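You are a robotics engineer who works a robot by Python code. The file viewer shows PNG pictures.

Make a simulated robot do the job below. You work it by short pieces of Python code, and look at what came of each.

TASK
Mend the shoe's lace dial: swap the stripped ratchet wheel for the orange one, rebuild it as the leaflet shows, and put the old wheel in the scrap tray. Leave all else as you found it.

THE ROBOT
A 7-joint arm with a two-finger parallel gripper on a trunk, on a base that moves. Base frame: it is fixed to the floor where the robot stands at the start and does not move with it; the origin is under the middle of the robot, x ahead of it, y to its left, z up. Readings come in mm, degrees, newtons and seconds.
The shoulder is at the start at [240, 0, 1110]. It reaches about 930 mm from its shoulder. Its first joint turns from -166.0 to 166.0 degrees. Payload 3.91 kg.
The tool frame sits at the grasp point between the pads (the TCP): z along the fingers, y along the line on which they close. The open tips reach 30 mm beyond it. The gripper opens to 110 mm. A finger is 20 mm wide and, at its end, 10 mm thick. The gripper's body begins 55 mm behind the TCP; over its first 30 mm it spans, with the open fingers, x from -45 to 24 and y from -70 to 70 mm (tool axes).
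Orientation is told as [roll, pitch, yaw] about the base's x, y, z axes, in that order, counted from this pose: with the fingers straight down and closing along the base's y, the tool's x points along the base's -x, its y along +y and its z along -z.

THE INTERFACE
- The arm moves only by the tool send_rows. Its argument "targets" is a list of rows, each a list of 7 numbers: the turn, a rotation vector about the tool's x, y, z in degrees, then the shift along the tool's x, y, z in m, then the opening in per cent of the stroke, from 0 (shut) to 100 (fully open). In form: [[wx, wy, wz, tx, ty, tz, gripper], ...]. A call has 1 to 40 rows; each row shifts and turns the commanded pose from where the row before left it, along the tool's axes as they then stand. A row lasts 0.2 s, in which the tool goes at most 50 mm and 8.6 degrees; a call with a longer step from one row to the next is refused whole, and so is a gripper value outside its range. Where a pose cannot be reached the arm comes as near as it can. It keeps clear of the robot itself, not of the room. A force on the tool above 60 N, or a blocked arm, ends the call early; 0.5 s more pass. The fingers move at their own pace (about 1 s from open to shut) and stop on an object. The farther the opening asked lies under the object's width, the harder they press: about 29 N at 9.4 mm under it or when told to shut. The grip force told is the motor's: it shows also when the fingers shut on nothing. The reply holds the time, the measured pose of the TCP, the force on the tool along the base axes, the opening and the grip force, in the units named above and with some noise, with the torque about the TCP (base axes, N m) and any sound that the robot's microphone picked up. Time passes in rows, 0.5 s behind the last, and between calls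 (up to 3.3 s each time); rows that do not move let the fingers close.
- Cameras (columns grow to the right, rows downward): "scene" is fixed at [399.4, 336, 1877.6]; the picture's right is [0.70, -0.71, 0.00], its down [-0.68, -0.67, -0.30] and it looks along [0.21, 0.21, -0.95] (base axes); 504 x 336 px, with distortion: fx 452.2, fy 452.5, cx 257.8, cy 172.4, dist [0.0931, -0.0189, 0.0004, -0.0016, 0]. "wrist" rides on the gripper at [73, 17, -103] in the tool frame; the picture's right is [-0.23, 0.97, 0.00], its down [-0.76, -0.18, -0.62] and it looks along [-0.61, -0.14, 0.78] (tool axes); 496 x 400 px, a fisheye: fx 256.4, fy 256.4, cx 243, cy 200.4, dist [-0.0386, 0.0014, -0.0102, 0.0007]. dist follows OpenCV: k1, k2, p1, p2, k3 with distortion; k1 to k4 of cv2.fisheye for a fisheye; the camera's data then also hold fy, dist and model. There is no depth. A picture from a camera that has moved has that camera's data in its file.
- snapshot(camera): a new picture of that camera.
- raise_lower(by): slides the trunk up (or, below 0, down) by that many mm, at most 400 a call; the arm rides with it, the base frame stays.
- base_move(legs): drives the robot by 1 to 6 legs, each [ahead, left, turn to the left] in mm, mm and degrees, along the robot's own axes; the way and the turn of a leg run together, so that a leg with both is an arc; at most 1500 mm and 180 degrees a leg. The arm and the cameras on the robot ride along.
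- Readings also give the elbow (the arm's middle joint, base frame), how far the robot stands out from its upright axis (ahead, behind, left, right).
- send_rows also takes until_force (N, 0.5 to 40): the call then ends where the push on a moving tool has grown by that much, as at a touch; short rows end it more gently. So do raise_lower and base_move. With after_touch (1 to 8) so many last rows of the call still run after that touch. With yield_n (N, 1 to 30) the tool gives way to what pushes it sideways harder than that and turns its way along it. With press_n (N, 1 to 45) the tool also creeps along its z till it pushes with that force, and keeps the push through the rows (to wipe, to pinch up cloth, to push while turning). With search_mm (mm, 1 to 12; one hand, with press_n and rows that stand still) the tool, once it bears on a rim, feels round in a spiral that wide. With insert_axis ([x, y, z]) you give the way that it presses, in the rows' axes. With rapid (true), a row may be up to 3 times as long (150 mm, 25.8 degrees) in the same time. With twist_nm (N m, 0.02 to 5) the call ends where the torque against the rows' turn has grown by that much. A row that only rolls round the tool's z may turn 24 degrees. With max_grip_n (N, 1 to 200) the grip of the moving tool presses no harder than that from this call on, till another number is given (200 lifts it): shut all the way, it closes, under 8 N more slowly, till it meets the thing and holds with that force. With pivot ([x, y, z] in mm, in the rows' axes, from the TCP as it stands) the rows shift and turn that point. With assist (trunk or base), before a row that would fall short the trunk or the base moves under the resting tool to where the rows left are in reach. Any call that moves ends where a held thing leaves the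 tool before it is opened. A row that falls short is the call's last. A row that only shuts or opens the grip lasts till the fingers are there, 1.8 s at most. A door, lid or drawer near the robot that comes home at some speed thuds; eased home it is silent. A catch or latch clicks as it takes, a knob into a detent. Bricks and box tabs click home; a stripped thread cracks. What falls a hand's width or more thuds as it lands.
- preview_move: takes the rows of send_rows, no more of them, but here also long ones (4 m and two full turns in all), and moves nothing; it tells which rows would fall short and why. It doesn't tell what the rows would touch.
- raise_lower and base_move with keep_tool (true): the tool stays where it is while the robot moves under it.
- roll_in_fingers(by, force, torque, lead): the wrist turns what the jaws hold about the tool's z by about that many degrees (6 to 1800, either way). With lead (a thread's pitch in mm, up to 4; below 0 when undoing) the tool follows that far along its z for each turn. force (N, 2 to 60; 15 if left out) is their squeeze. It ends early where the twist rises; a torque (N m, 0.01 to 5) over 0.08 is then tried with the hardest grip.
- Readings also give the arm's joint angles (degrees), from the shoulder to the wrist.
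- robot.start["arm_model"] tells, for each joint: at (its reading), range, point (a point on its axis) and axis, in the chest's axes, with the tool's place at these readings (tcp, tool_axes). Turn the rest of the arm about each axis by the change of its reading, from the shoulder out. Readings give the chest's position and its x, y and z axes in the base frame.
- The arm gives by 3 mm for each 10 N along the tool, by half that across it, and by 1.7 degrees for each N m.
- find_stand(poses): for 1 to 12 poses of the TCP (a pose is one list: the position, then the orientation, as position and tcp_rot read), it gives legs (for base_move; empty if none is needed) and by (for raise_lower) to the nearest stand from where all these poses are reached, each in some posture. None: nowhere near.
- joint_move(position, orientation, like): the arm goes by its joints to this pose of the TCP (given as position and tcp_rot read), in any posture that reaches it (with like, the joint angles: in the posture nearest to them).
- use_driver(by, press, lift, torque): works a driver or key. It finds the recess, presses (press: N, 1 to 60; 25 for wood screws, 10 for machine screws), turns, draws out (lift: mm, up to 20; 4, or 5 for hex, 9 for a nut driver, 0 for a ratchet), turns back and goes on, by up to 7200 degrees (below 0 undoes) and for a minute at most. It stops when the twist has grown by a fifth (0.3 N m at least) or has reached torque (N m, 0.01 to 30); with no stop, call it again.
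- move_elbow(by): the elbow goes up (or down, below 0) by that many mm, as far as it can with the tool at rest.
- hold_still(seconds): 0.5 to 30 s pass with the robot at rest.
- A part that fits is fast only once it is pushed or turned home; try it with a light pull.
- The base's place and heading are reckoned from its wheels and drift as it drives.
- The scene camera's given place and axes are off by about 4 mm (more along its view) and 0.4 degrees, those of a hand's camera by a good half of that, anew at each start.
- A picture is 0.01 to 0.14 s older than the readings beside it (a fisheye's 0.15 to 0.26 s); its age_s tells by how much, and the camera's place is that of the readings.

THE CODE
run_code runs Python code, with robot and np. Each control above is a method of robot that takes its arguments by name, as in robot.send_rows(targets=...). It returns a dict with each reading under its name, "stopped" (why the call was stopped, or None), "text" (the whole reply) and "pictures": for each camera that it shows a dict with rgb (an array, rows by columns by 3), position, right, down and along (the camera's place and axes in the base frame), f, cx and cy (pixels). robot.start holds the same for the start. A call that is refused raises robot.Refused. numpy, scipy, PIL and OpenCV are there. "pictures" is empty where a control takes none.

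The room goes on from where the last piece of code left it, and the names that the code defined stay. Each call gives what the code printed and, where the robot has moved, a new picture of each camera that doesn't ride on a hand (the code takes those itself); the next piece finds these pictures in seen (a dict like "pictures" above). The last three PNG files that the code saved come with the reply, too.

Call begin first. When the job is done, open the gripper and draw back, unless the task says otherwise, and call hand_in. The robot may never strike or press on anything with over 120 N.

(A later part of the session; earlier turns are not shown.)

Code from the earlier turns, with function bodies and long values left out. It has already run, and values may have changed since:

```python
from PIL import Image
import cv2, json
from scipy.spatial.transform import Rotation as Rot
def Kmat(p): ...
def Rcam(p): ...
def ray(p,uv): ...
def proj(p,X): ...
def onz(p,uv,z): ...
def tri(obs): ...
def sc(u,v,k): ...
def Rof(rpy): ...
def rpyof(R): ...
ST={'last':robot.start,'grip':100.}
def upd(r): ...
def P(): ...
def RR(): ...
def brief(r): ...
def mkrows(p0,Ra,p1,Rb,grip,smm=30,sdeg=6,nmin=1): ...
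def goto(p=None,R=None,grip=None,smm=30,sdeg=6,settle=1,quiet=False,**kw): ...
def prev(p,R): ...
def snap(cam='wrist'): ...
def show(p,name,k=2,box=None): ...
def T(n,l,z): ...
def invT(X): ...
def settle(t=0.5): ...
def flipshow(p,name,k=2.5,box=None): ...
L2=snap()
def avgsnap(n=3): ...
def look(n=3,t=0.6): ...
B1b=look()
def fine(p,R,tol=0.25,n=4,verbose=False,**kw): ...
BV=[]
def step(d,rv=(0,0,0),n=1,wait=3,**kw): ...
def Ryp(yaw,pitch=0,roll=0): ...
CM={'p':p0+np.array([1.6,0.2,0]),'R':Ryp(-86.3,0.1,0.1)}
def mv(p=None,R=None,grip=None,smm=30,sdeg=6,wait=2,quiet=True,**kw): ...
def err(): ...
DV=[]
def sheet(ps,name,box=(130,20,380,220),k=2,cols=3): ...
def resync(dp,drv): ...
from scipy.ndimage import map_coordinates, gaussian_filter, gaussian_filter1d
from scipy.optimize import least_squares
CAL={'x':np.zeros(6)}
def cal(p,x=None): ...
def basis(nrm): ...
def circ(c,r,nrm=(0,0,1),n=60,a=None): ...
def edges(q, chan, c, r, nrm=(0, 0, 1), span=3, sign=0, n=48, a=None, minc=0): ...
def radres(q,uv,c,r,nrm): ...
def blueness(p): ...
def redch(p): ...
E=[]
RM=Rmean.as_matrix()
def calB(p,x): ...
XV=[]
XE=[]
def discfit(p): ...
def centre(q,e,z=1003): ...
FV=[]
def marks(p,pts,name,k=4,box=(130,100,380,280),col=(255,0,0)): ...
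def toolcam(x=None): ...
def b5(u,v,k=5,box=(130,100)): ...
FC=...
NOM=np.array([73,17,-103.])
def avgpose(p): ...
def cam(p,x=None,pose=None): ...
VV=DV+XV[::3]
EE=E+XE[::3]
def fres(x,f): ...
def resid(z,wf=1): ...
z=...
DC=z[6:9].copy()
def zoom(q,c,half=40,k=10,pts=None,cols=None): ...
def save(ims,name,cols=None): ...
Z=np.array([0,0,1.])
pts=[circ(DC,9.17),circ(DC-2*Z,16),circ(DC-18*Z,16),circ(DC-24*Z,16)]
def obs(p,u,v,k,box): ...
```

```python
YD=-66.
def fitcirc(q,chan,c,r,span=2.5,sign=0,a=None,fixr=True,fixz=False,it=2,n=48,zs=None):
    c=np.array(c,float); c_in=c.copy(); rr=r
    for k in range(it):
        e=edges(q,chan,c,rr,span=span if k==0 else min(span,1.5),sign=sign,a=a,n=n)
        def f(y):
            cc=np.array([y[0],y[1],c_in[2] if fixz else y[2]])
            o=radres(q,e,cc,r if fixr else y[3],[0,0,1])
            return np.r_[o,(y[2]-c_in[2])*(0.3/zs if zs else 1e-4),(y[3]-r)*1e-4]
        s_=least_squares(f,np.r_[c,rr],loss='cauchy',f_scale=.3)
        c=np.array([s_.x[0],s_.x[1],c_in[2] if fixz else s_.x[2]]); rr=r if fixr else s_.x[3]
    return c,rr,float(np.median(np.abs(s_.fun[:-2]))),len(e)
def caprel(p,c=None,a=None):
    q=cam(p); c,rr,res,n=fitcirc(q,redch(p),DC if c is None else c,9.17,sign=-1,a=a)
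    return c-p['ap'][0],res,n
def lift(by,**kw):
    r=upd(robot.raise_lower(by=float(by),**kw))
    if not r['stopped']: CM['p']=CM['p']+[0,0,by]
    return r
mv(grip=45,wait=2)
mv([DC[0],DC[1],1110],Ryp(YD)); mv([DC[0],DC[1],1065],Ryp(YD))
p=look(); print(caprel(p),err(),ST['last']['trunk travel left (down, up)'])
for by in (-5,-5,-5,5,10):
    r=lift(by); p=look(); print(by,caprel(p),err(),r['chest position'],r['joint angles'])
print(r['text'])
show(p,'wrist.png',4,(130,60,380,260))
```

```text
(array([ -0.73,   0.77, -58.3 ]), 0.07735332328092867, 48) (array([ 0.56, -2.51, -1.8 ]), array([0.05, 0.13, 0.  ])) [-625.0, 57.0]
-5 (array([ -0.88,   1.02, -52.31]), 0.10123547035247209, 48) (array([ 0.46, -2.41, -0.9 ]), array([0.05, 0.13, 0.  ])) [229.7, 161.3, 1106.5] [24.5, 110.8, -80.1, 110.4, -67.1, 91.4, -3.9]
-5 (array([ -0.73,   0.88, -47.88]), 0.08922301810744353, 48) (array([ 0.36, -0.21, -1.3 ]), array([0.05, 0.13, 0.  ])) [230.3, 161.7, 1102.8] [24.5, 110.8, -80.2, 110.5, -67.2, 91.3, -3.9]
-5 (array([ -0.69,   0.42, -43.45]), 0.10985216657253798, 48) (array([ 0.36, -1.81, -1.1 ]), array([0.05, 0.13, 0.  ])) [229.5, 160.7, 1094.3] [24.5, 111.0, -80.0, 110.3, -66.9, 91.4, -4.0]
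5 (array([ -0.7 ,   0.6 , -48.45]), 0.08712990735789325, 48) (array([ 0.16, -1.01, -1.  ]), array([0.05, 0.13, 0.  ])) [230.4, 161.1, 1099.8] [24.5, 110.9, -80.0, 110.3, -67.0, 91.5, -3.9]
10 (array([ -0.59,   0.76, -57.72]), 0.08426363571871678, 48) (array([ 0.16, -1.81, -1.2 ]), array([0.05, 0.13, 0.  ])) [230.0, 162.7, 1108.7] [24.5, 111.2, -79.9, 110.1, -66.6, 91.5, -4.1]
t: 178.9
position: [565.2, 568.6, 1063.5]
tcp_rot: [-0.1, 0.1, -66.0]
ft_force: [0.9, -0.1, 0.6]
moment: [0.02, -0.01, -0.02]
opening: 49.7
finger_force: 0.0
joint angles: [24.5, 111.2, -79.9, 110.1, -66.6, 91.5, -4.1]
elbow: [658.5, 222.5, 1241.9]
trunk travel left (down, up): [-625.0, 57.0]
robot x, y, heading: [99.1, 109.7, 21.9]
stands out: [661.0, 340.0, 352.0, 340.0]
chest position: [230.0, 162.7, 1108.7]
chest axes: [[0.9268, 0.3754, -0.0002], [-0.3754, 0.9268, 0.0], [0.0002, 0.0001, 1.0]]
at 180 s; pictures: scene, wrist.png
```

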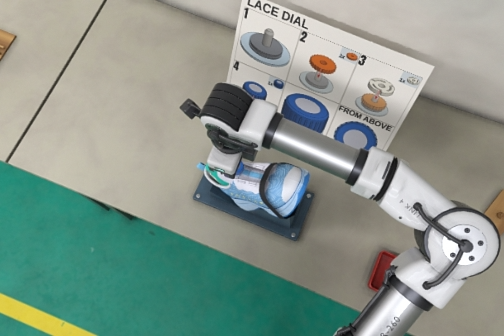

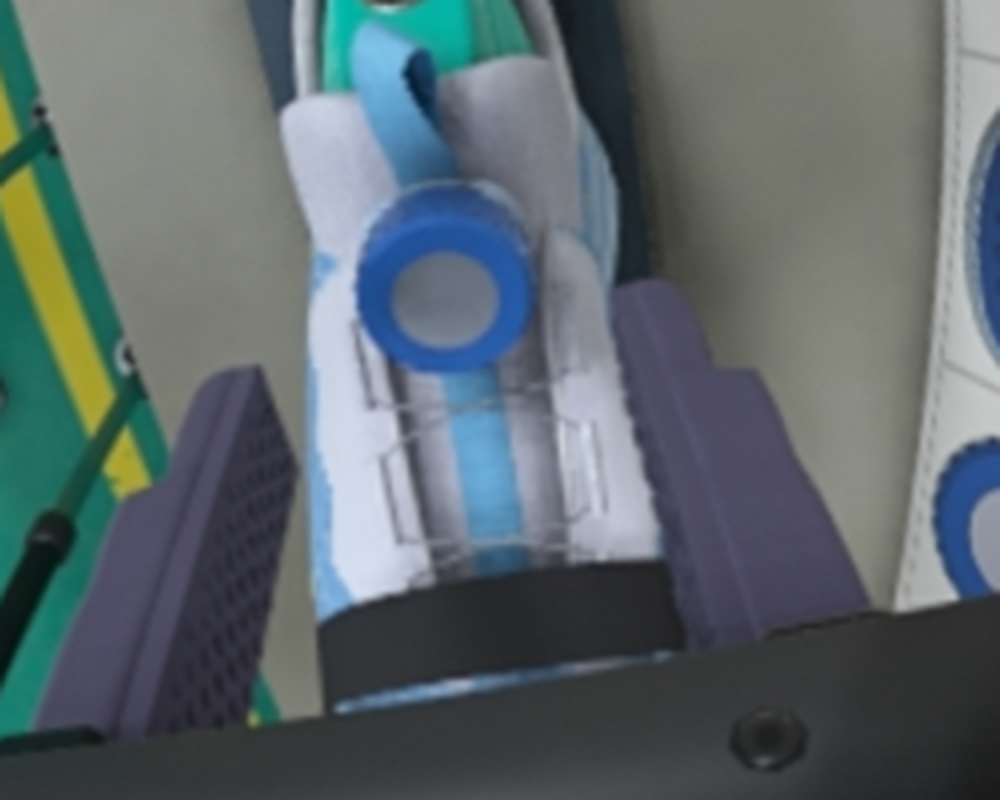

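```python
mv(grip=13,wait=6)
lift(-23); r=settle(); brief(r)
aa=np.radians(np.linspace(0,360,48,endpoint=False))
p=look(); T0=p
r=lift(-9,until_force=2.5); brief(r); print(r['chest position'])
r=settle(1.0); brief(r)
p=look(); T1=p
save([zoom(cam(t),DC,40,9,[circ(DC,9.17)]) for t in (T0,T1)],'wrist.png')
```

```text
t 183.0 pos [564.6, 568.9, 1041.0] rot [-0.1, 0.0, -65.9] F [-1.3, 0.4, 0.1] M [0.02, -0.02, -0.01] open 14.3 ff 0.1 stop None
    ['mean force: [-0.01, -0.39, 0.0]']
t 184.7 pos [564.6, 567.8, 1036.8] rot [-0.1, 0.0, -66.0] F [0.6, -0.1, 0.1] M [0.02, 0.02, 0.02] open 14.8 ff 0.1 stop the force on the tool changed by as much as was asked; the commanded pose is now the measured one
    ['stopped: the force on the tool changed by as much as was asked; the commanded pose is now the measured one']
[229.8, 161.9, 1084.3]
t 185.7 pos [564.6, 567.8, 1036.8] rot [-0.1, 0.1, -65.9] F [-0.6, -0.8, 0.9] M [0.0, 0.02, -0.04] open 14.8 ff 0.0 stop None
    ['mean force: [-0.11, -0.13, 0.16]']
at 186 s; pictures: scene, wrist.png
```

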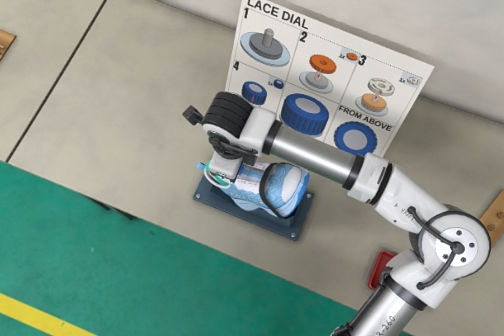

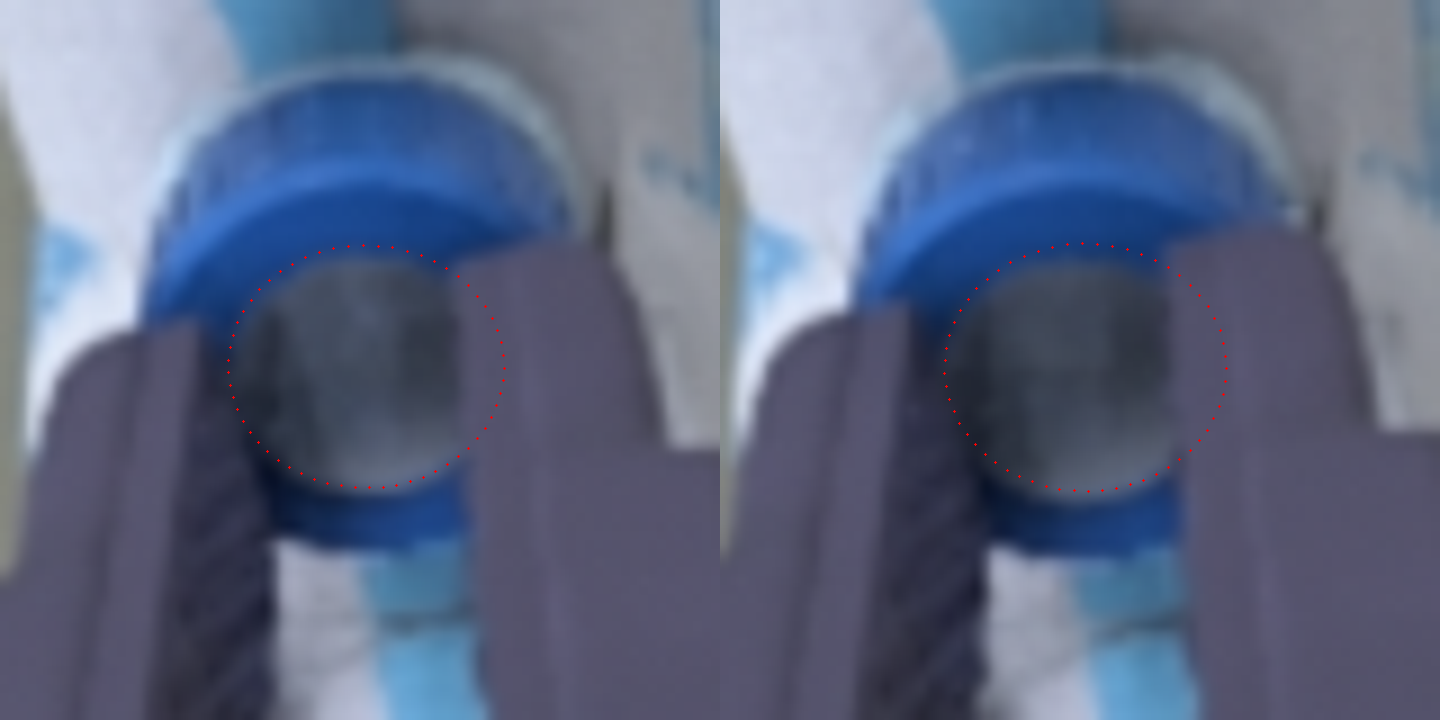

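```python
CM['p']=np.array([565.0,569.4,1036.6]); CM['R']=Ryp(YD)
lift(14); mv(grip=42,wait=6)
def servo(meas,target=(0,0),tol=0.25,n=8,gain=1.0):
    for i in range(n):
        p=look(); rel,res,ne=meas(p); e=rel[:2]-np.array(target)
        print('  rel',rel,'res %.2f'%res,ne)
        if np.linalg.norm(e)<tol or i==n-1: return p,rel
        if np.linalg.norm(e)>8: raise RuntimeError('far')
        mv(CM['p']+np.r_[e*gain,0],wait=2)
p,rel=servo(caprel)
print(err())
r=lift(rel[2]+16,until_force=4); brief(r)
p=look(); print(caprel(p)); G0=p
show(p,'wrist.png',5,(150,90,350,250))
```

```text
rel [ -0.29   0.96 -44.59] res 0.12 48
  rel [ -0.23  -0.95 -45.59] res 0.09 48
  rel [ -0.3    1.05 -44.4 ] res 0.10 48
  rel [  0.51  -0.28 -46.63] res 0.12 48
  rel [ -0.28  -1.03 -46.49] res 0.09 48
  rel [  0.43  -0.14 -45.22] res 0.08 48
  rel [ -0.28   0.84 -44.67] res 0.08 48
  rel [  0.47  -0.32 -45.46] res 0.10 48
(array([-1.15, -0.34,  0.4 ]), array([-0.04,  0.09, -0.  ]))
t 201.3 pos [563.9, 570.0, 1022.0] rot [-0.1, 0.0, -66.0] F [-0.3, 0.4, 0.0] M [0.0, -0.01, 0.02] open 45.6 ff 0.1 stop None
(array([  0.4 ,  -0.31, -15.62]), 0.11925955892255594, 48)
at 202 s; pictures: scene, wrist.png
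```

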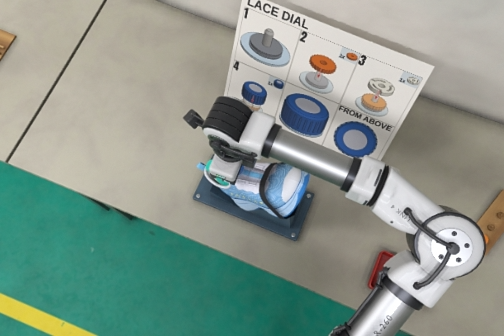

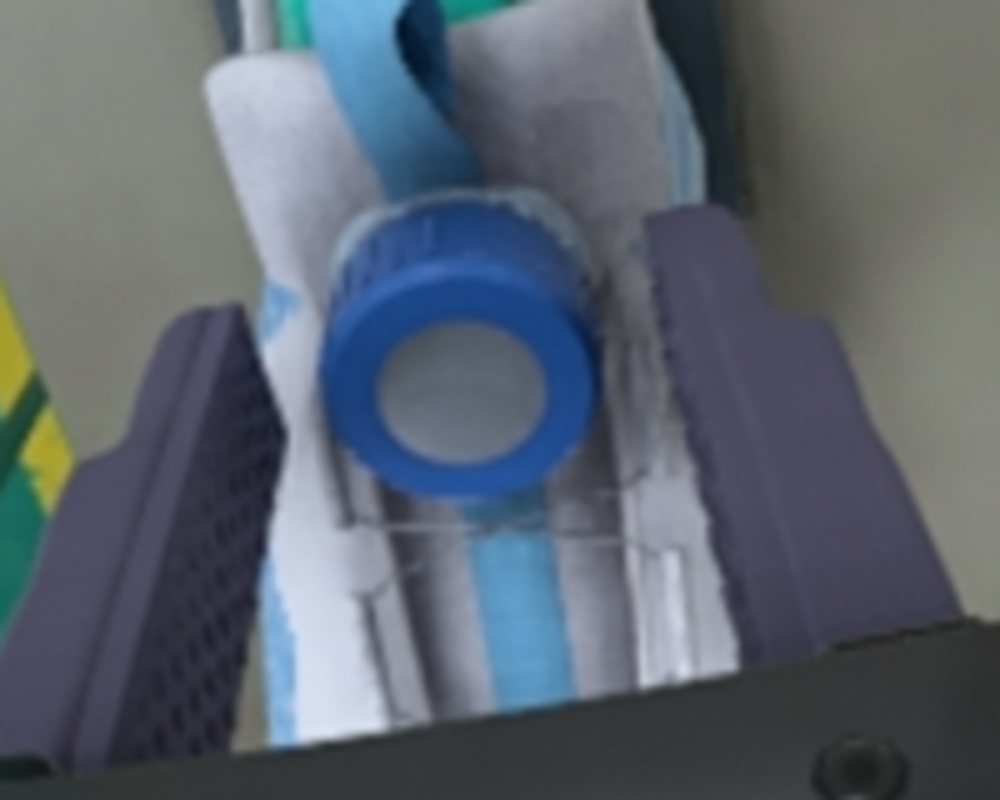

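```python
r=mv(grip=15,wait=8,quiet=False); r=settle(1); brief(r)
G1=look(); print(caprel(G1,c=DC))
for i in range(3):
    r=lift(2,until_force=15); brief(r); r2=settle(0.6); brief(r2)
    if r['stopped']: break
G2=look(); print(caprel(G2,c=G2['tcp']+[0,0,-16]))
save([np.array(Image.fromarray(p['rgb']).crop((180,110,320,240)).resize((700,650),Image.LANCZOS)) for p in (G1,G2)],'wrist.png')
```

```text
t 204.2 pos [564.2, 570.3, 1022.1] rot [-0.1, 0.0, -66.0] F [2.5, 0.2, 0.7] M [-0.01, -0.01, -0.01] open 30.0 ff 29.0 stop None
    ['mean force: [1.71, 0.96, 0.26]', "joints allow a turn about the tool's z of: [180.0, -170.0]"]
t 205.2 pos [564.2, 570.3, 1022.1] rot [-0.1, 0.0, -66.0] F [2.2, 0.7, 0.4] M [0.02, -0.04, 0.05] open 30.0 ff 28.9 stop None
    ['mean force: [1.96, 1.19, 0.58]']
(array([ -0.1 ,  -0.45, -15.56]), 0.11182337212768818, 48)
t 206.4 pos [564.3, 570.3, 1022.1] rot [-0.1, 0.1, -65.9] F [0.0, -0.1, -5.0] M [0.0, -0.01, -0.02] open 30.0 ff 29.3 stop None
t 207.0 pos [564.3, 570.3, 1022.2] rot [-0.1, 0.1, -65.9] F [-0.3, 0.2, -6.6] M [0.01, 0.01, -0.01] open 30.0 ff 29.1 stop None
    ['mean force: [0.16, -0.33, -5.57]']
t 207.8 pos [565.0, 570.4, 1027.2] rot [0.1, 0.1, -66.0] F [-0.2, -0.9, 0.4] M [-0.02, -0.01, 0.03] open 30.0 ff 29.1 stop None
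    ['heard: pop']
t 208.4 pos [563.4, 570.5, 1025.1] rot [0.0, 0.0, -66.0] F [0.1, 0.8, 0.4] M [-0.01, 0.04, 0.0] open 30.0 ff 29.4 stop None
    ['mean force: [-0.35, -0.08, 0.09]']
t 209.2 pos [564.7, 570.0, 1026.5] rot [0.0, 0.0, -66.1] F [0.7, -0.2, -0.4] M [0.0, -0.02, -0.01] open 30.0 ff 29.1 stop None
t 209.8 pos [564.7, 570.0, 1026.6] rot [0.0, 0.0, -66.0] F [-0.2, -0.4, 0.1] M [-0.01, 0.0, -0.01] open 30.0 ff 29.0 stop None
    ['mean force: [-0.09, 0.14, 0.14]']
(array([ -0.09,  -0.42, -15.48]), 0.09818817671792023, 48)
at 210 s; pictures: scene, wrist.png
```

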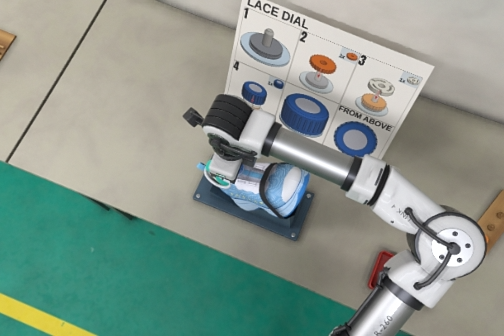

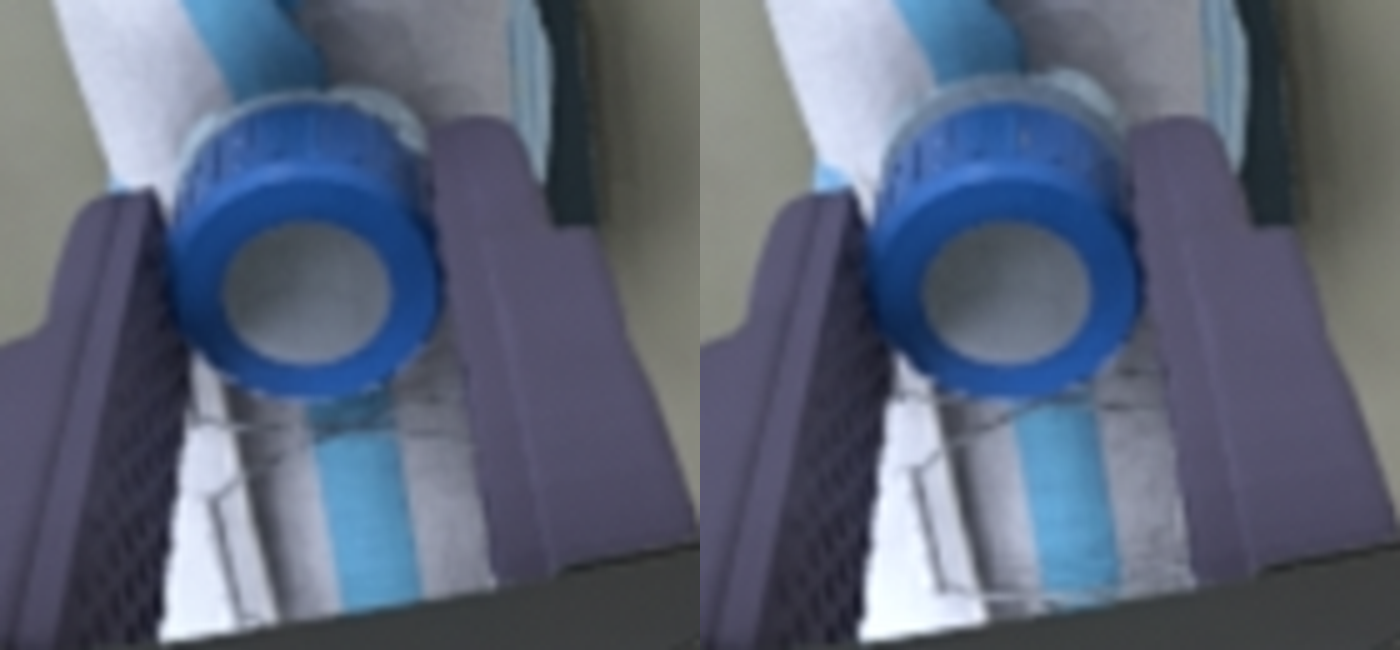

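```python
r=lift(16,until_force=6); brief(r); G3=look()
r=lift(34,until_force=6); brief(r); G4=look(); print(r['trunk travel left (down, up)'],err())
save([np.array(Image.fromarray(p['rgb']).crop((180,90,320,240)).resize((700,750),Image.LANCZOS)) for p in (G3,G4)],'wrist.png')
```

```text
t 211.9 pos [564.0, 569.3, 1042.7] rot [0.0, 0.0, -66.1] F [0.0, -0.6, -0.3] M [-0.01, 0.01, -0.05] open 30.0 ff 28.4 stop None
t 215.4 pos [563.5, 570.1, 1076.8] rot [0.0, 0.0, -66.0] F [-0.7, -1.0, -0.1] M [0.0, -0.02, 0.0] open 30.0 ff 28.9 stop None
[-640.0, 42.0] (array([-1.05,  0.26, -0.14]), array([ 0. ,  0. , -0.1]))
at 216 s; pictures: scene, wrist.png
```

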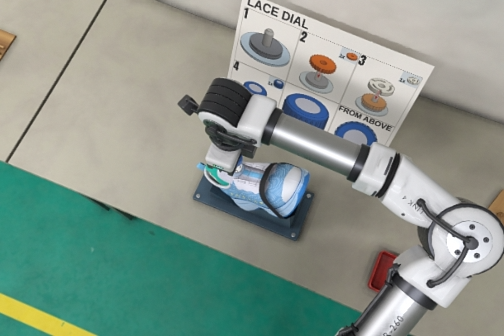

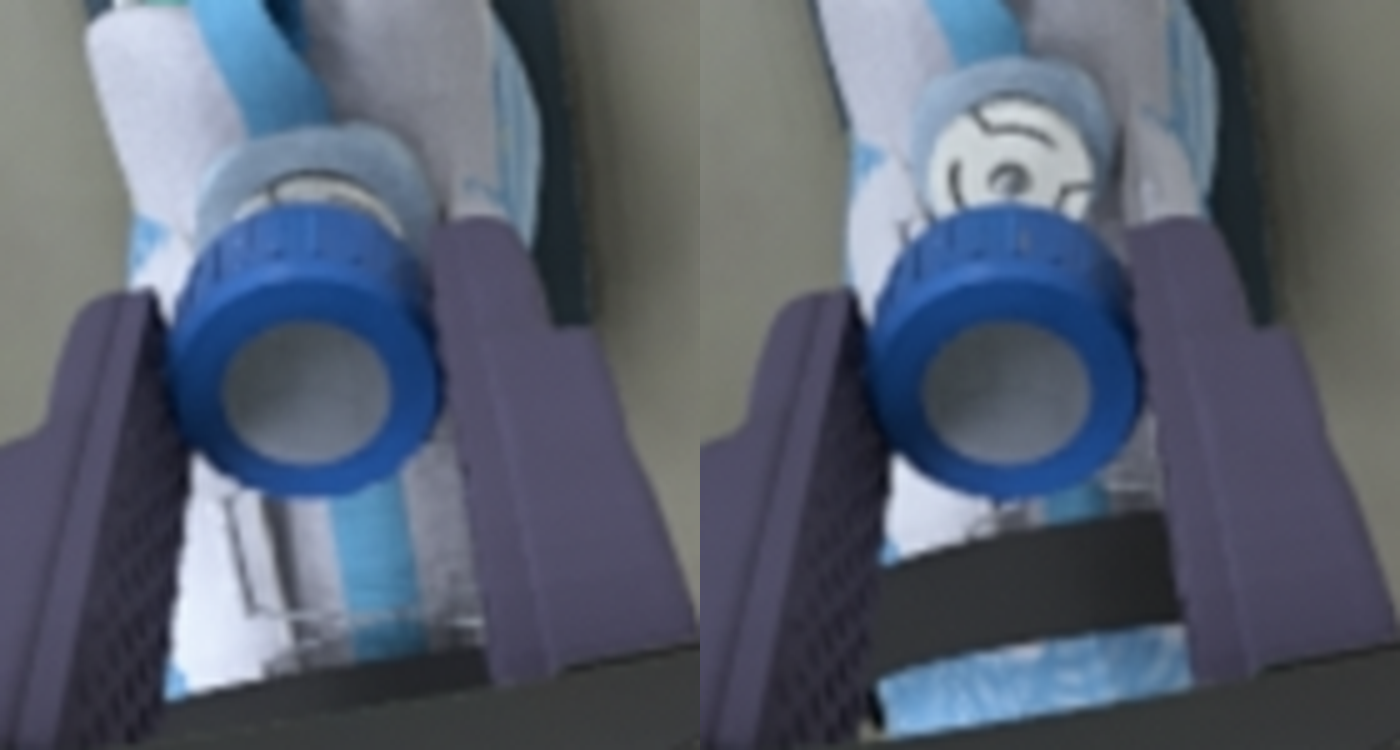

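```python
bx1=(130,0);bx2=(130,50)
def O(i,u,v): return obs(BV[i],u,v,4,bx2 if i in (3,4) else bx1)
wc=tri([O(0,432,412),O(1,293,536),O(3,289,209),O(4,50,266),O(6,451,571)]);print('wheel hole',wc)
p1=tri([O(0,480,598),O(1,495,494),O(3,564,152),O(4,296,196),O(6,402,379)]);print('pin1 tip',p1)
p2=tri([O(0,517,750),O(1,703,458),O(3,834,114),O(4,576,134),O(6,343,169)]);print('pin2 tip',p2)
print('corner A',tri([O(0,258,316),O(1,232,655),O(3,203,270),O(6,610,626)]))
print('corner B',tri([O(0,555,246),O(1,149,416),O(3,50,86),O(6,346,678)]))
print('corner C',tri([O(1,968,528),O(4,920,130),(cam(dict(B1b)),sc(416,366,2))]))
print('corner D',tri([O(1,960,277),(cam(dict(B1b)),sc(511,374,2))]))
print('corner B bottom',onz(cam(BV[3]),b5(52,50,4,bx2),808))
```

```text
wheel hole (array([870.34,  91.19, 818.42]), [0.17, 0.51, 0.25, 0.3, 0.9])
pin1 tip (array([908.34,  93.28, 819.13]), [0.14, 0.48, 0.18, 0.45, 0.81])
pin2 tip (array([946.5 ,  95.42, 818.63]), [0.79, 0.14, 0.24, 0.65, 0.89])
corner A (array([848.2 ,  62.41, 806.6 ]), [0.27, 0.64, 0.15, 0.3])
corner B (array([845.33, 117.64, 807.04]), [0.21, 0.21, 0.15, 0.1])
corner C (array([1008.35,   71.16,  806.48]), [0.27, 0.43, 0.39])
corner D (array([1002.38,  127.57,  810.99]), [0.14, 0.14])
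corner B bottom [848.87 124.55 808.  ]
at 216 s; pictures: none, as the robot has not moved
```

```python
YB=3.3
mv([565,570,1120],Ryp(YD),smm=20)
mv([760,200,1120],Ryp(-30),smm=25)
mv([984,97.5,920],Ryp(YB),smm=25)
r=settle(); print(r['text']); print(err())
p=look(); print(caprel(p,c=p['tcp']+[0,0,-16]))
show(p,'wrist.png',4,(130,0,380,250))
```

```text
t: 224.8
position: [985.5, 96.8, 920.8]
tcp_rot: [0.2, -0.2, 3.3]
ft_force: [-0.4, 0.0, -0.5]
mean force: [0.04, 0.74, 0.11]
moment: [-0.03, -0.03, 0.0]
opening: 30.0
finger_force: 29.0
joint angles: [58.6, 90.8, -91.6, 55.3, -88.2, 89.0, -164.5]
elbow: [634.1, 12.9, 1130.3]
trunk travel left (down, up): [-640.0, 42.0]
robot x, y, heading: [99.0, 109.7, 21.9]
stands out: [863.0, 340.0, 340.0, 405.0]
chest position: [229.4, 162.5, 1124.5]
chest axes: [[0.9268, 0.3754, 0.0], [-0.3754, 0.9268, 0.0], [0.0, 0.0, 1.0]]
(array([ 1.5, -0.7,  0.8]), array([ 0.21, -0.19,  0.  ]))
(array([  0.22,  -0.15, -15.15]), 0.0841573336941279, 48)
at 225 s; pictures: scene, wrist.png
```

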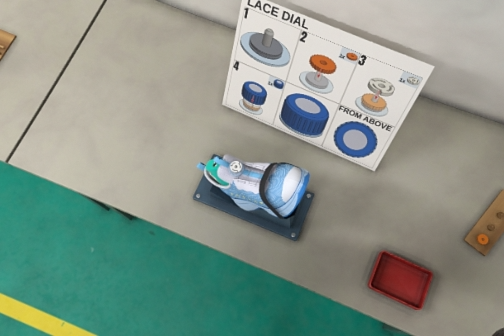

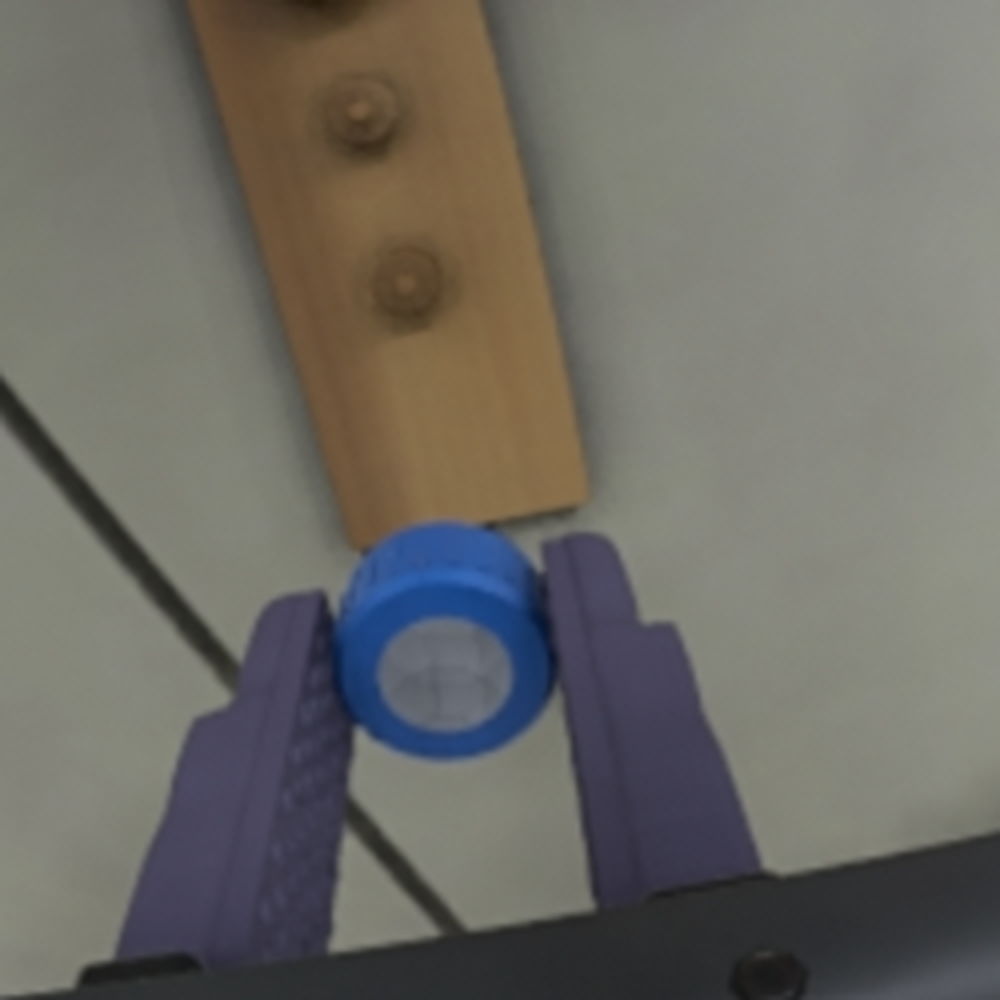

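```python
q=cam(p); print(onz(q,b5(352,548,4,(130,0)),806.7),onz(q,b5(588,498,4,(130,0)),806.7),onz(q,b5(407,285,4,(130,0)),819),onz(q,b5(357,113,4,(130,0)),819))
mv([983,97.5,900],Ryp(YB))
r=lift(-52); brief(r)
r=lift(-14,until_force=2.5); brief(r); r=settle(); brief(r)
p=look(); print(caprel(p,c=p['tcp']+[0,0,-16]))
show(p,'wrist.png',4,(130,50,380,250))
```

```text
[1007.36   70.91  806.7 ] [1003.96  126.15  806.7 ] [946.5   95.85 819.  ] [908.96  93.13 819.  ]
t 227.4 pos [983.1, 96.7, 848.1] rot [0.3, -0.2, 3.3] F [0.0, 0.0, -0.2] M [0.04, -0.03, -0.01] open 30.0 ff 29.2 stop None
t 228.9 pos [984.5, 96.1, 839.1] rot [0.2, -0.2, 3.3] F [0.8, 0.0, 0.2] M [-0.04, 0.01, 0.0] open 30.0 ff 28.8 stop the force on the tool changed by as much as was asked; the commanded pose is now the measured one
    ['stopped: the force on the tool changed by as much as was asked; the commanded pose is now the measured one']
t 229.4 pos [984.5, 96.1, 838.9] rot [0.2, -0.2, 3.3] F [-0.5, -0.4, 0.7] M [0.03, -0.01, 0.01] open 30.0 ff 29.1 stop None
    ['mean force: [0.1, -0.09, -0.07]']
(array([  0.28,  -0.18, -15.24]), 0.08406954723975937, 48)
at 230 s; pictures: scene, wrist.png
```

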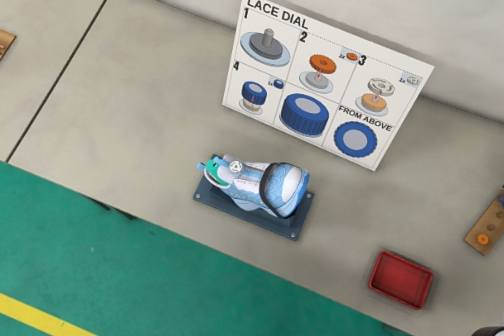

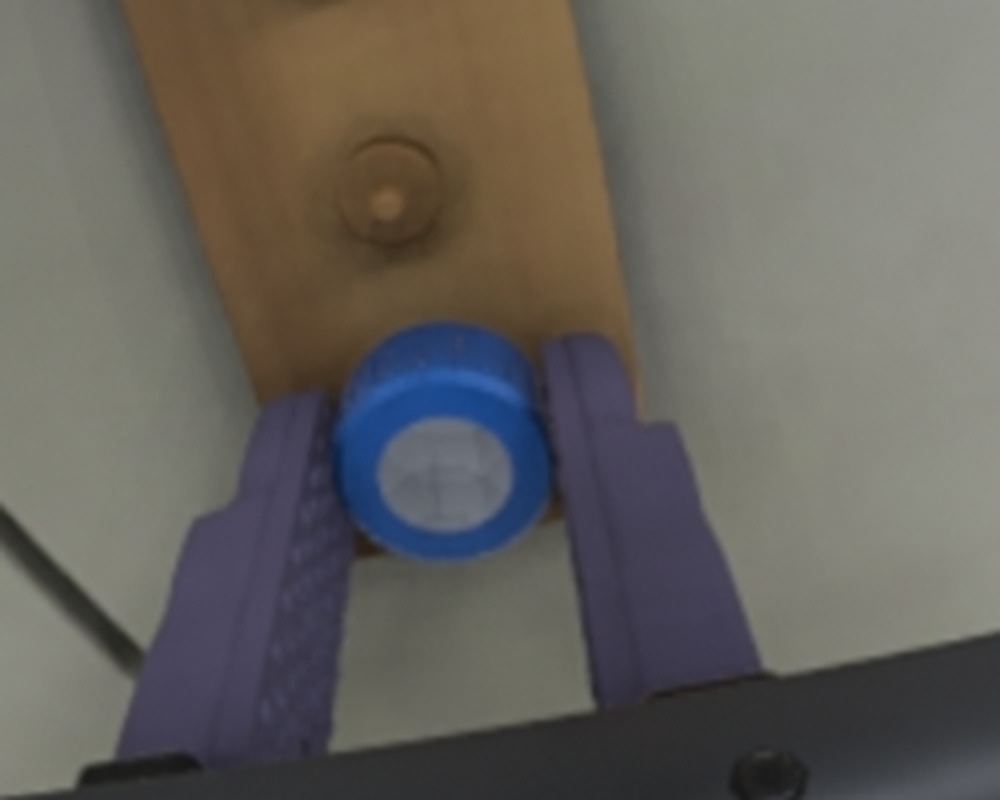

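```python
CM['p']=np.array([983.8,96.6,839.2]); CM['R']=Ryp(YB)
mv(grip=42,wait=7); K0=look(); rel=caprel(K0,c=K0['tcp']+[0,0,-16]); print(rel)
lift(35); K1=look(); rel=caprel(K1,c=K1['tcp']+[0,0,-51]); print(rel); CAPB=K1['ap'][0]+rel[0]; print(CAPB)
mv([908.4,93.3,862],Ryp(YB),grip=50); K2=look(6)
mv([870.3,91.2,862],Ryp(YB)); K3=look(6)
mv([905,93,862],Ryp(YB)); K4=look(6)
WC=np.array([870.3,91.2,819])
save([zoom(cam(K1),CAPB,40,9),zoom(cam(K2),[908.4,93.3,816],40,9),zoom(cam(K3),WC,30,12),zoom(cam(K4),WC,30,12)],'wrist.png',2)
```

```text
(array([  0.45,  -0.14, -15.56]), 0.07792333168990806, 48)
(array([  0.54,  -0.03, -50.93]), 0.09698197111595977, 48)
[984.23  96.66 822.74]
at 239 s; pictures: scene, wrist.png
```

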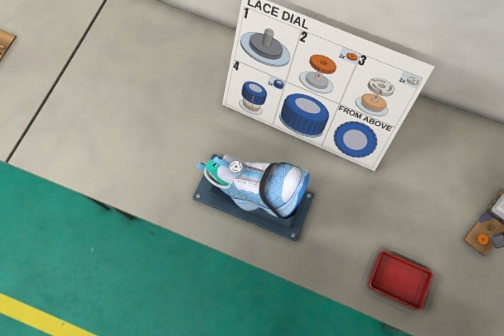

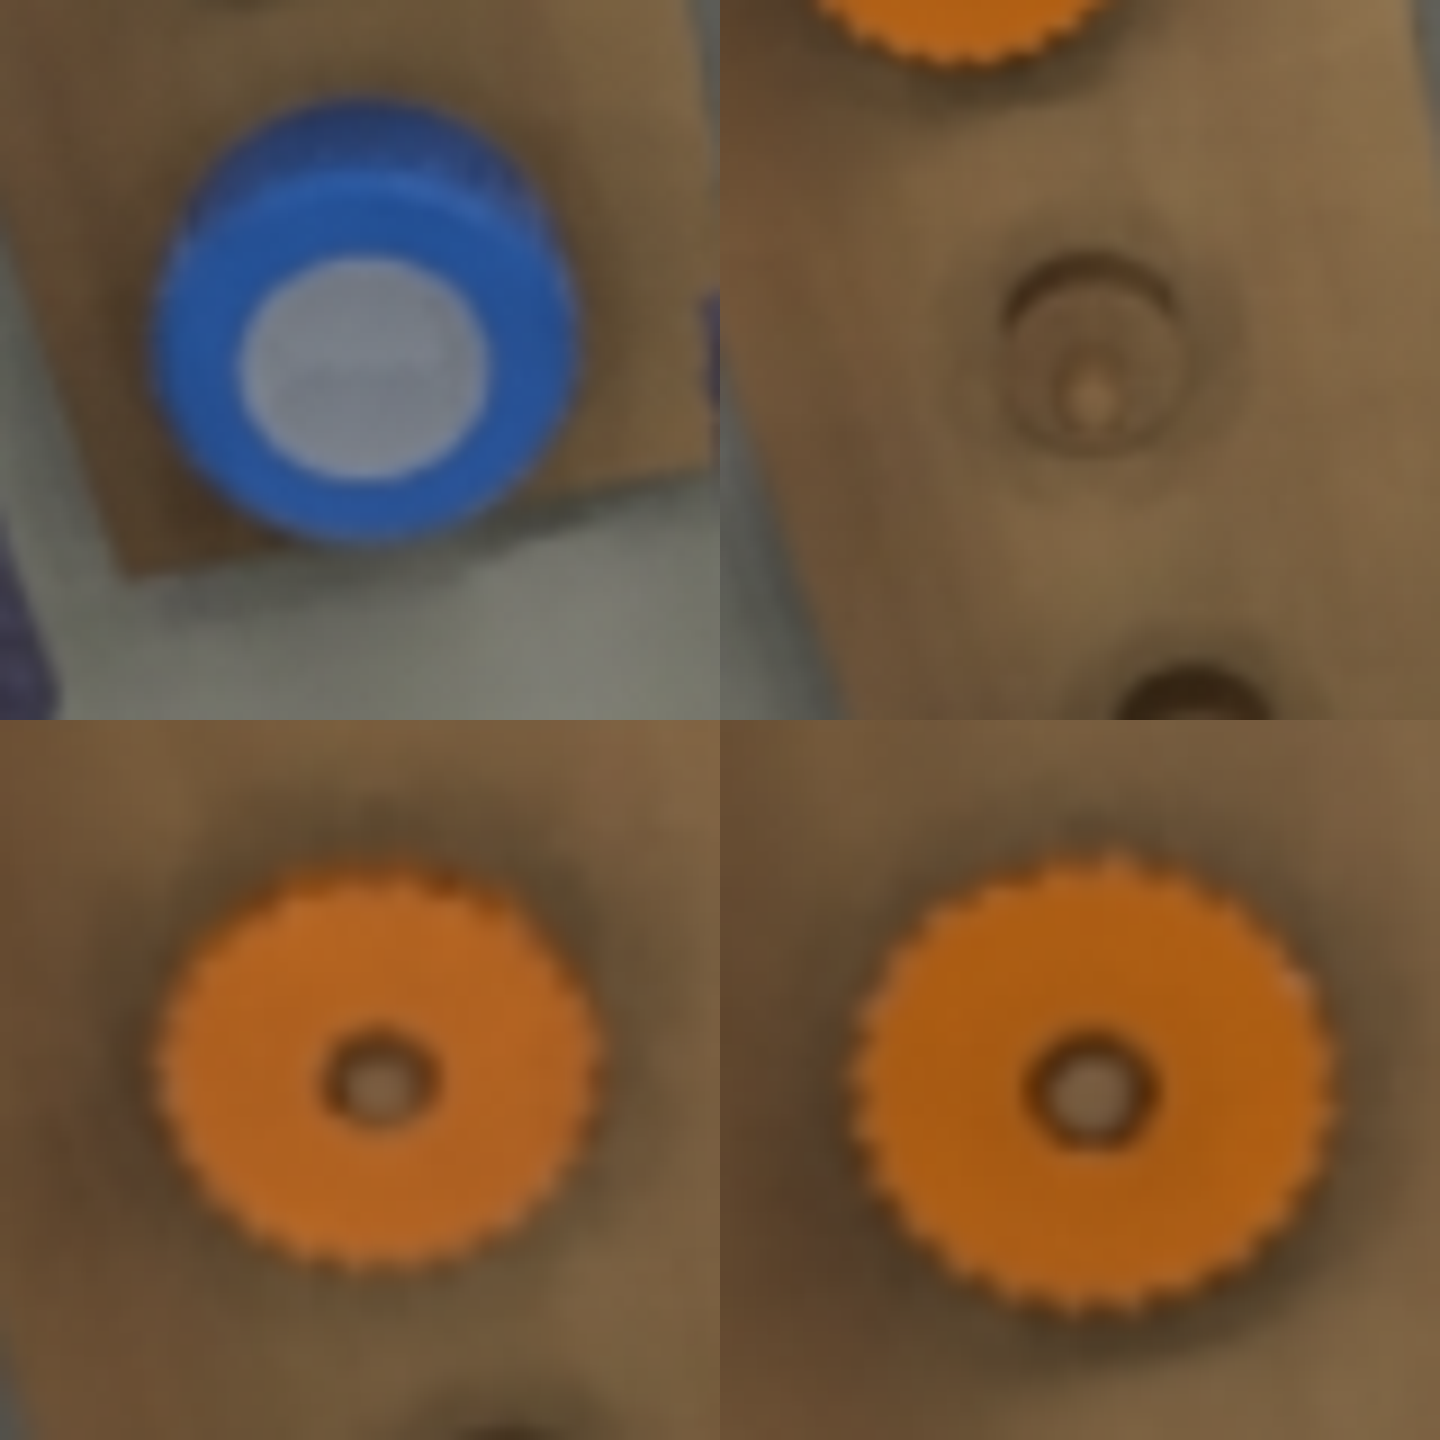

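```python
def lum(p): return p['rgb'].astype(float)@np.array([0.299,0.587,0.114])
def far_arc(q,c,half=100,n=48):
    d=np.array(c)-q['position']; a0=np.arctan2(d[1],d[0]); return a0+np.radians(np.linspace(-half,half,n))
WV=BV[:4]+BV[5:]+[K2,K3,K4]
EW=[];EH=[]
for p in WV:
    q=cam(p); c,rr,res,n=fitcirc(q,redch(p),WC,11.6,sign=-1,a=far_arc(q,WC,120),fixr=False,fixz=True)
    EW.append(edges(q,redch(p),c,rr,span=1.5,sign=-1,a=far_arc(q,c,100)))
    c2,r2,res2,n2=fitcirc(q,redch(p),c,3.2,span=1.2,sign=1,fixr=False,fixz=True)
    EH.append(edges(q,redch(p),c2,r2,span=1.0,sign=1,n=24))
    print(c,round(rr,2),round(res,2),c2,round(r2,2))
def rs(z):
    dp=z[5:].reshape(-1,3); o=[]
    for p,e,h,d in zip(WV,EW,EH,dp):
        q=cam(p,pose=(p['ap'][0]+d,p['ap'][1])); o+= [radres(q,e,z[:3],z[3],Z)/.5,radres(q,h,z[:3],z[4],Z)/.5]
    return np.concatenate(o+[dp.ravel()/.5])
s_=least_squares(rs,np.r_[WC,11.6,3.2,np.zeros(3*len(WV))],loss='soft_l1'); print(s_.x[:5]); WC=s_.x[:3].copy(); RW=s_.x[3]
for p,d in zip(WV,s_.x[5:].reshape(-1,3)): p['ap']=(p['ap'][0]+d,p['ap'][1])
save([zoom(cam(BV[3]),WC,30,12,[circ(WC,RW),circ(WC-5*Z,RW)]),zoom(cam(BV[3]),[908.4,93.3,814],30,12,[circ([908.4,93.3,814],7),circ([908.4,93.3,806.7],7),circ([908.4,93.3,819],2.2,n=16)])],'wrist.png')
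# teeth harmonics
aa=np.linspace(0,2*np.pi,720,endpoint=False)
for p in WV:
    q=cam(p); ch=redch(p)
    V=np.mean([map_coordinates(ch,proj(q,circ(WC,r_,a=aa))[:,::-1].T,order=3) for r_ in np.linspace(RW-1.2,RW+1.2,13)],0)
    F=np.fft.rfft(V-V.mean())/360; k=12+np.argmax(np.abs(F[12:50]))
    print(k,np.round(np.abs(F[[k,2*k]]),2),'phase',np.round(np.degrees(np.angle(F[k]))),np.round(np.degrees(np.angle(F[2*k]/F[k]**2))))
```

```text
[870.35  90.85 819.  ] 11.5 0.15 [870.38  91.02 819.  ] 3.1
[870.09  91.74 819.  ] 11.47 0.16 [869.97  91.62 819.  ] 3.02
[870.63  92.14 819.  ] 11.65 0.13 [870.62  91.73 819.  ] 3.06
[870.12  92.69 819.  ] 11.63 0.33 [870.09  91.96 819.  ] 3.15
[870.12  91.44 819.  ] 11.46 0.14 [869.92  91.43 819.  ] 3.1
[871.26  91.18 819.  ] 11.32 0.14 [871.21  91.26 819.  ] 3.01
[870.85  91.7  819.  ] 11.59 0.23 [870.92  91.69 819.  ] 3.14
[869.68  91.42 819.  ] 11.64 0.18 [869.94  91.53 819.  ] 3.1
[869.81  91.55 819.  ] 11.55 0.18 [870.08  91.5  819.  ] 3.18
[870.27  91.38 818.5   11.51   3.12]
24 [4.24 0.05] phase 41.0 -106.0
24 [2.22 0.05] phase 31.0 9.0
24 [3.06 0.04] phase 29.0 -114.0
24 [2.96 0.12] phase 33.0 -79.0
24 [2.44 0.11] phase 22.0 -41.0
24 [5.26 0.17] phase 38.0 -114.0
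24 [5.75 0.24] phase 38.0 -75.0
24 [3.41 0.14] phase 35.0 -53.0
24 [5.32 0.42] phase 32.0 -66.0
at 239 s; pictures: wrist.png
```

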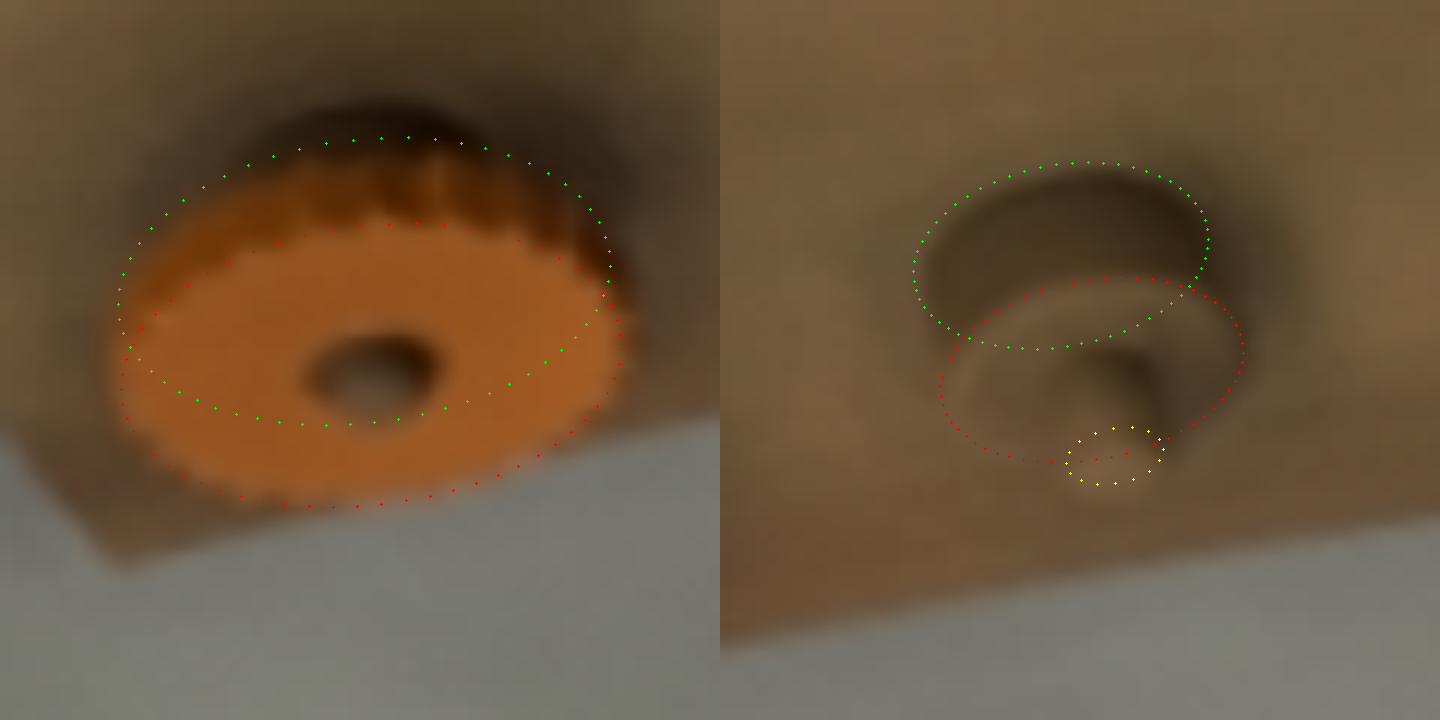

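```python
f=L2['rgb'].astype(float); og=(f[...,0]-f[...,2])
m=(og>50).astype(np.uint8); nl,lab,st,ce=cv2.connectedComponentsWithStats(m); i=1+np.argmax(st[1:,4]); print(st[i],ce[i])
x,y,w_,h_=st[i,:4]
im=Image.fromarray(L2['rgb']).crop((x-6,y-6,x+w_+6,y+h_+6)).rotate(180); im=im.resize((im.width*14,im.height*14),Image.BICUBIC); im.save('wrist.png')
```

```text
[ 245  136   66   44 2262] [277.14 157.87]
at 239 s; pictures: wrist.png
```

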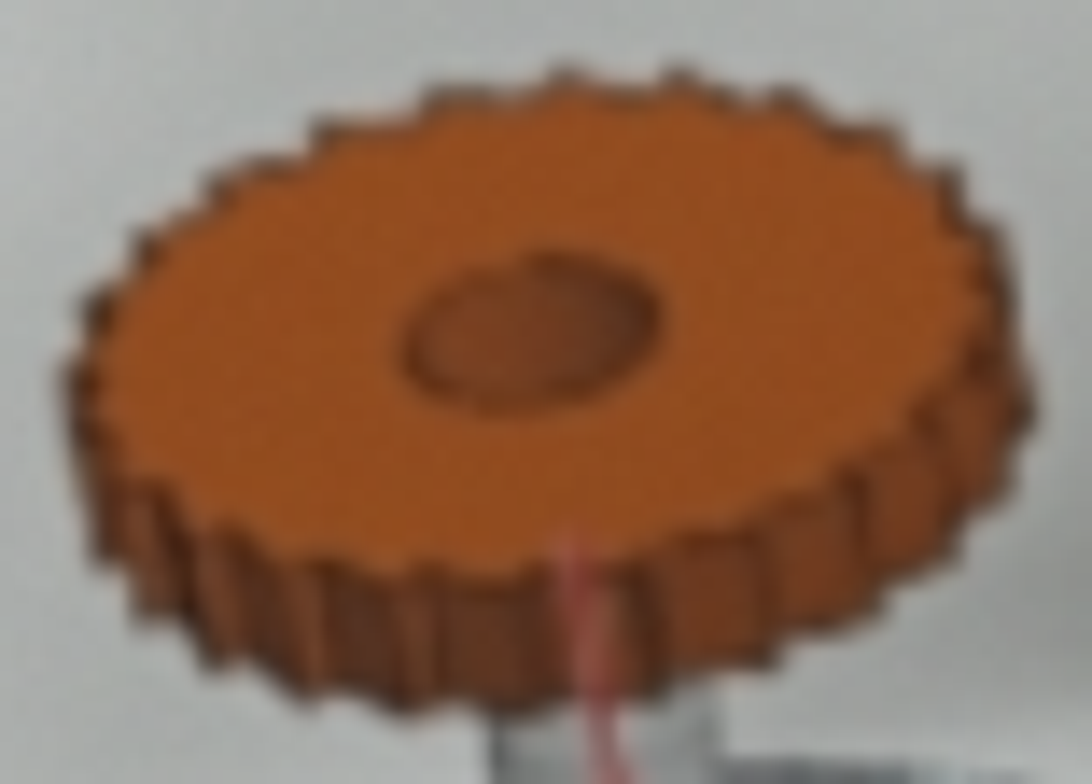

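```python
mv([880,95,950],Ryp(YB),smm=25)
mv([760,200,1120],Ryp(-10),smm=30)
mv([565,570,1120],Ryp(24),smm=30,grip=45)
PV=[]
for p_,R_ in [([570,572,1060],Ryp(24,-25)),([553,565,1052],Ryp(24,-45)),([565,570,1075],Ryp(24)),([565,570,1075],Ryp(-66)),([565,570,1055],Ryp(-66)),([578,541,1065],Ryp(-66))]:
    mv(p_,R_); PV.append(look(5)); print(err(),ST['last']['ft_force'])
save([zoom(cam(p),DC-9*Z,36,9) for p in (PV[0],PV[1],PV[4],PV[5])],'wrist.png',2)
```

```text
(array([1.3, 0. , 2. ]), array([ 0.25, -0.11, -0.12])) [-0.2, 0.0, -0.6]
(array([-0.7, -0.1,  1.4]), array([ 0.51, -0.1 ,  0.03])) [-0.9, -0.6, -0.1]
(array([ 0.9, -0.3,  1.1]), array([ 0.14,  0.17, -0.1 ])) [-0.7, -0.1, -0.3]
(array([-0.4, -0.7,  1.2]), array([ 0.22, -0.01, -0.  ])) [-0.9, -0.4, -0.3]
(array([-0.3, -0.4,  2. ]), array([ 0.22, -0.01, -0.  ])) [0.5, 0.2, -0.6]
(array([-0.8, -1.7,  2.1]), array([ 0.22, -0.01, -0.  ])) [-0.4, -0.1, 0.1]
at 260 s; pictures: scene, wrist.png
```

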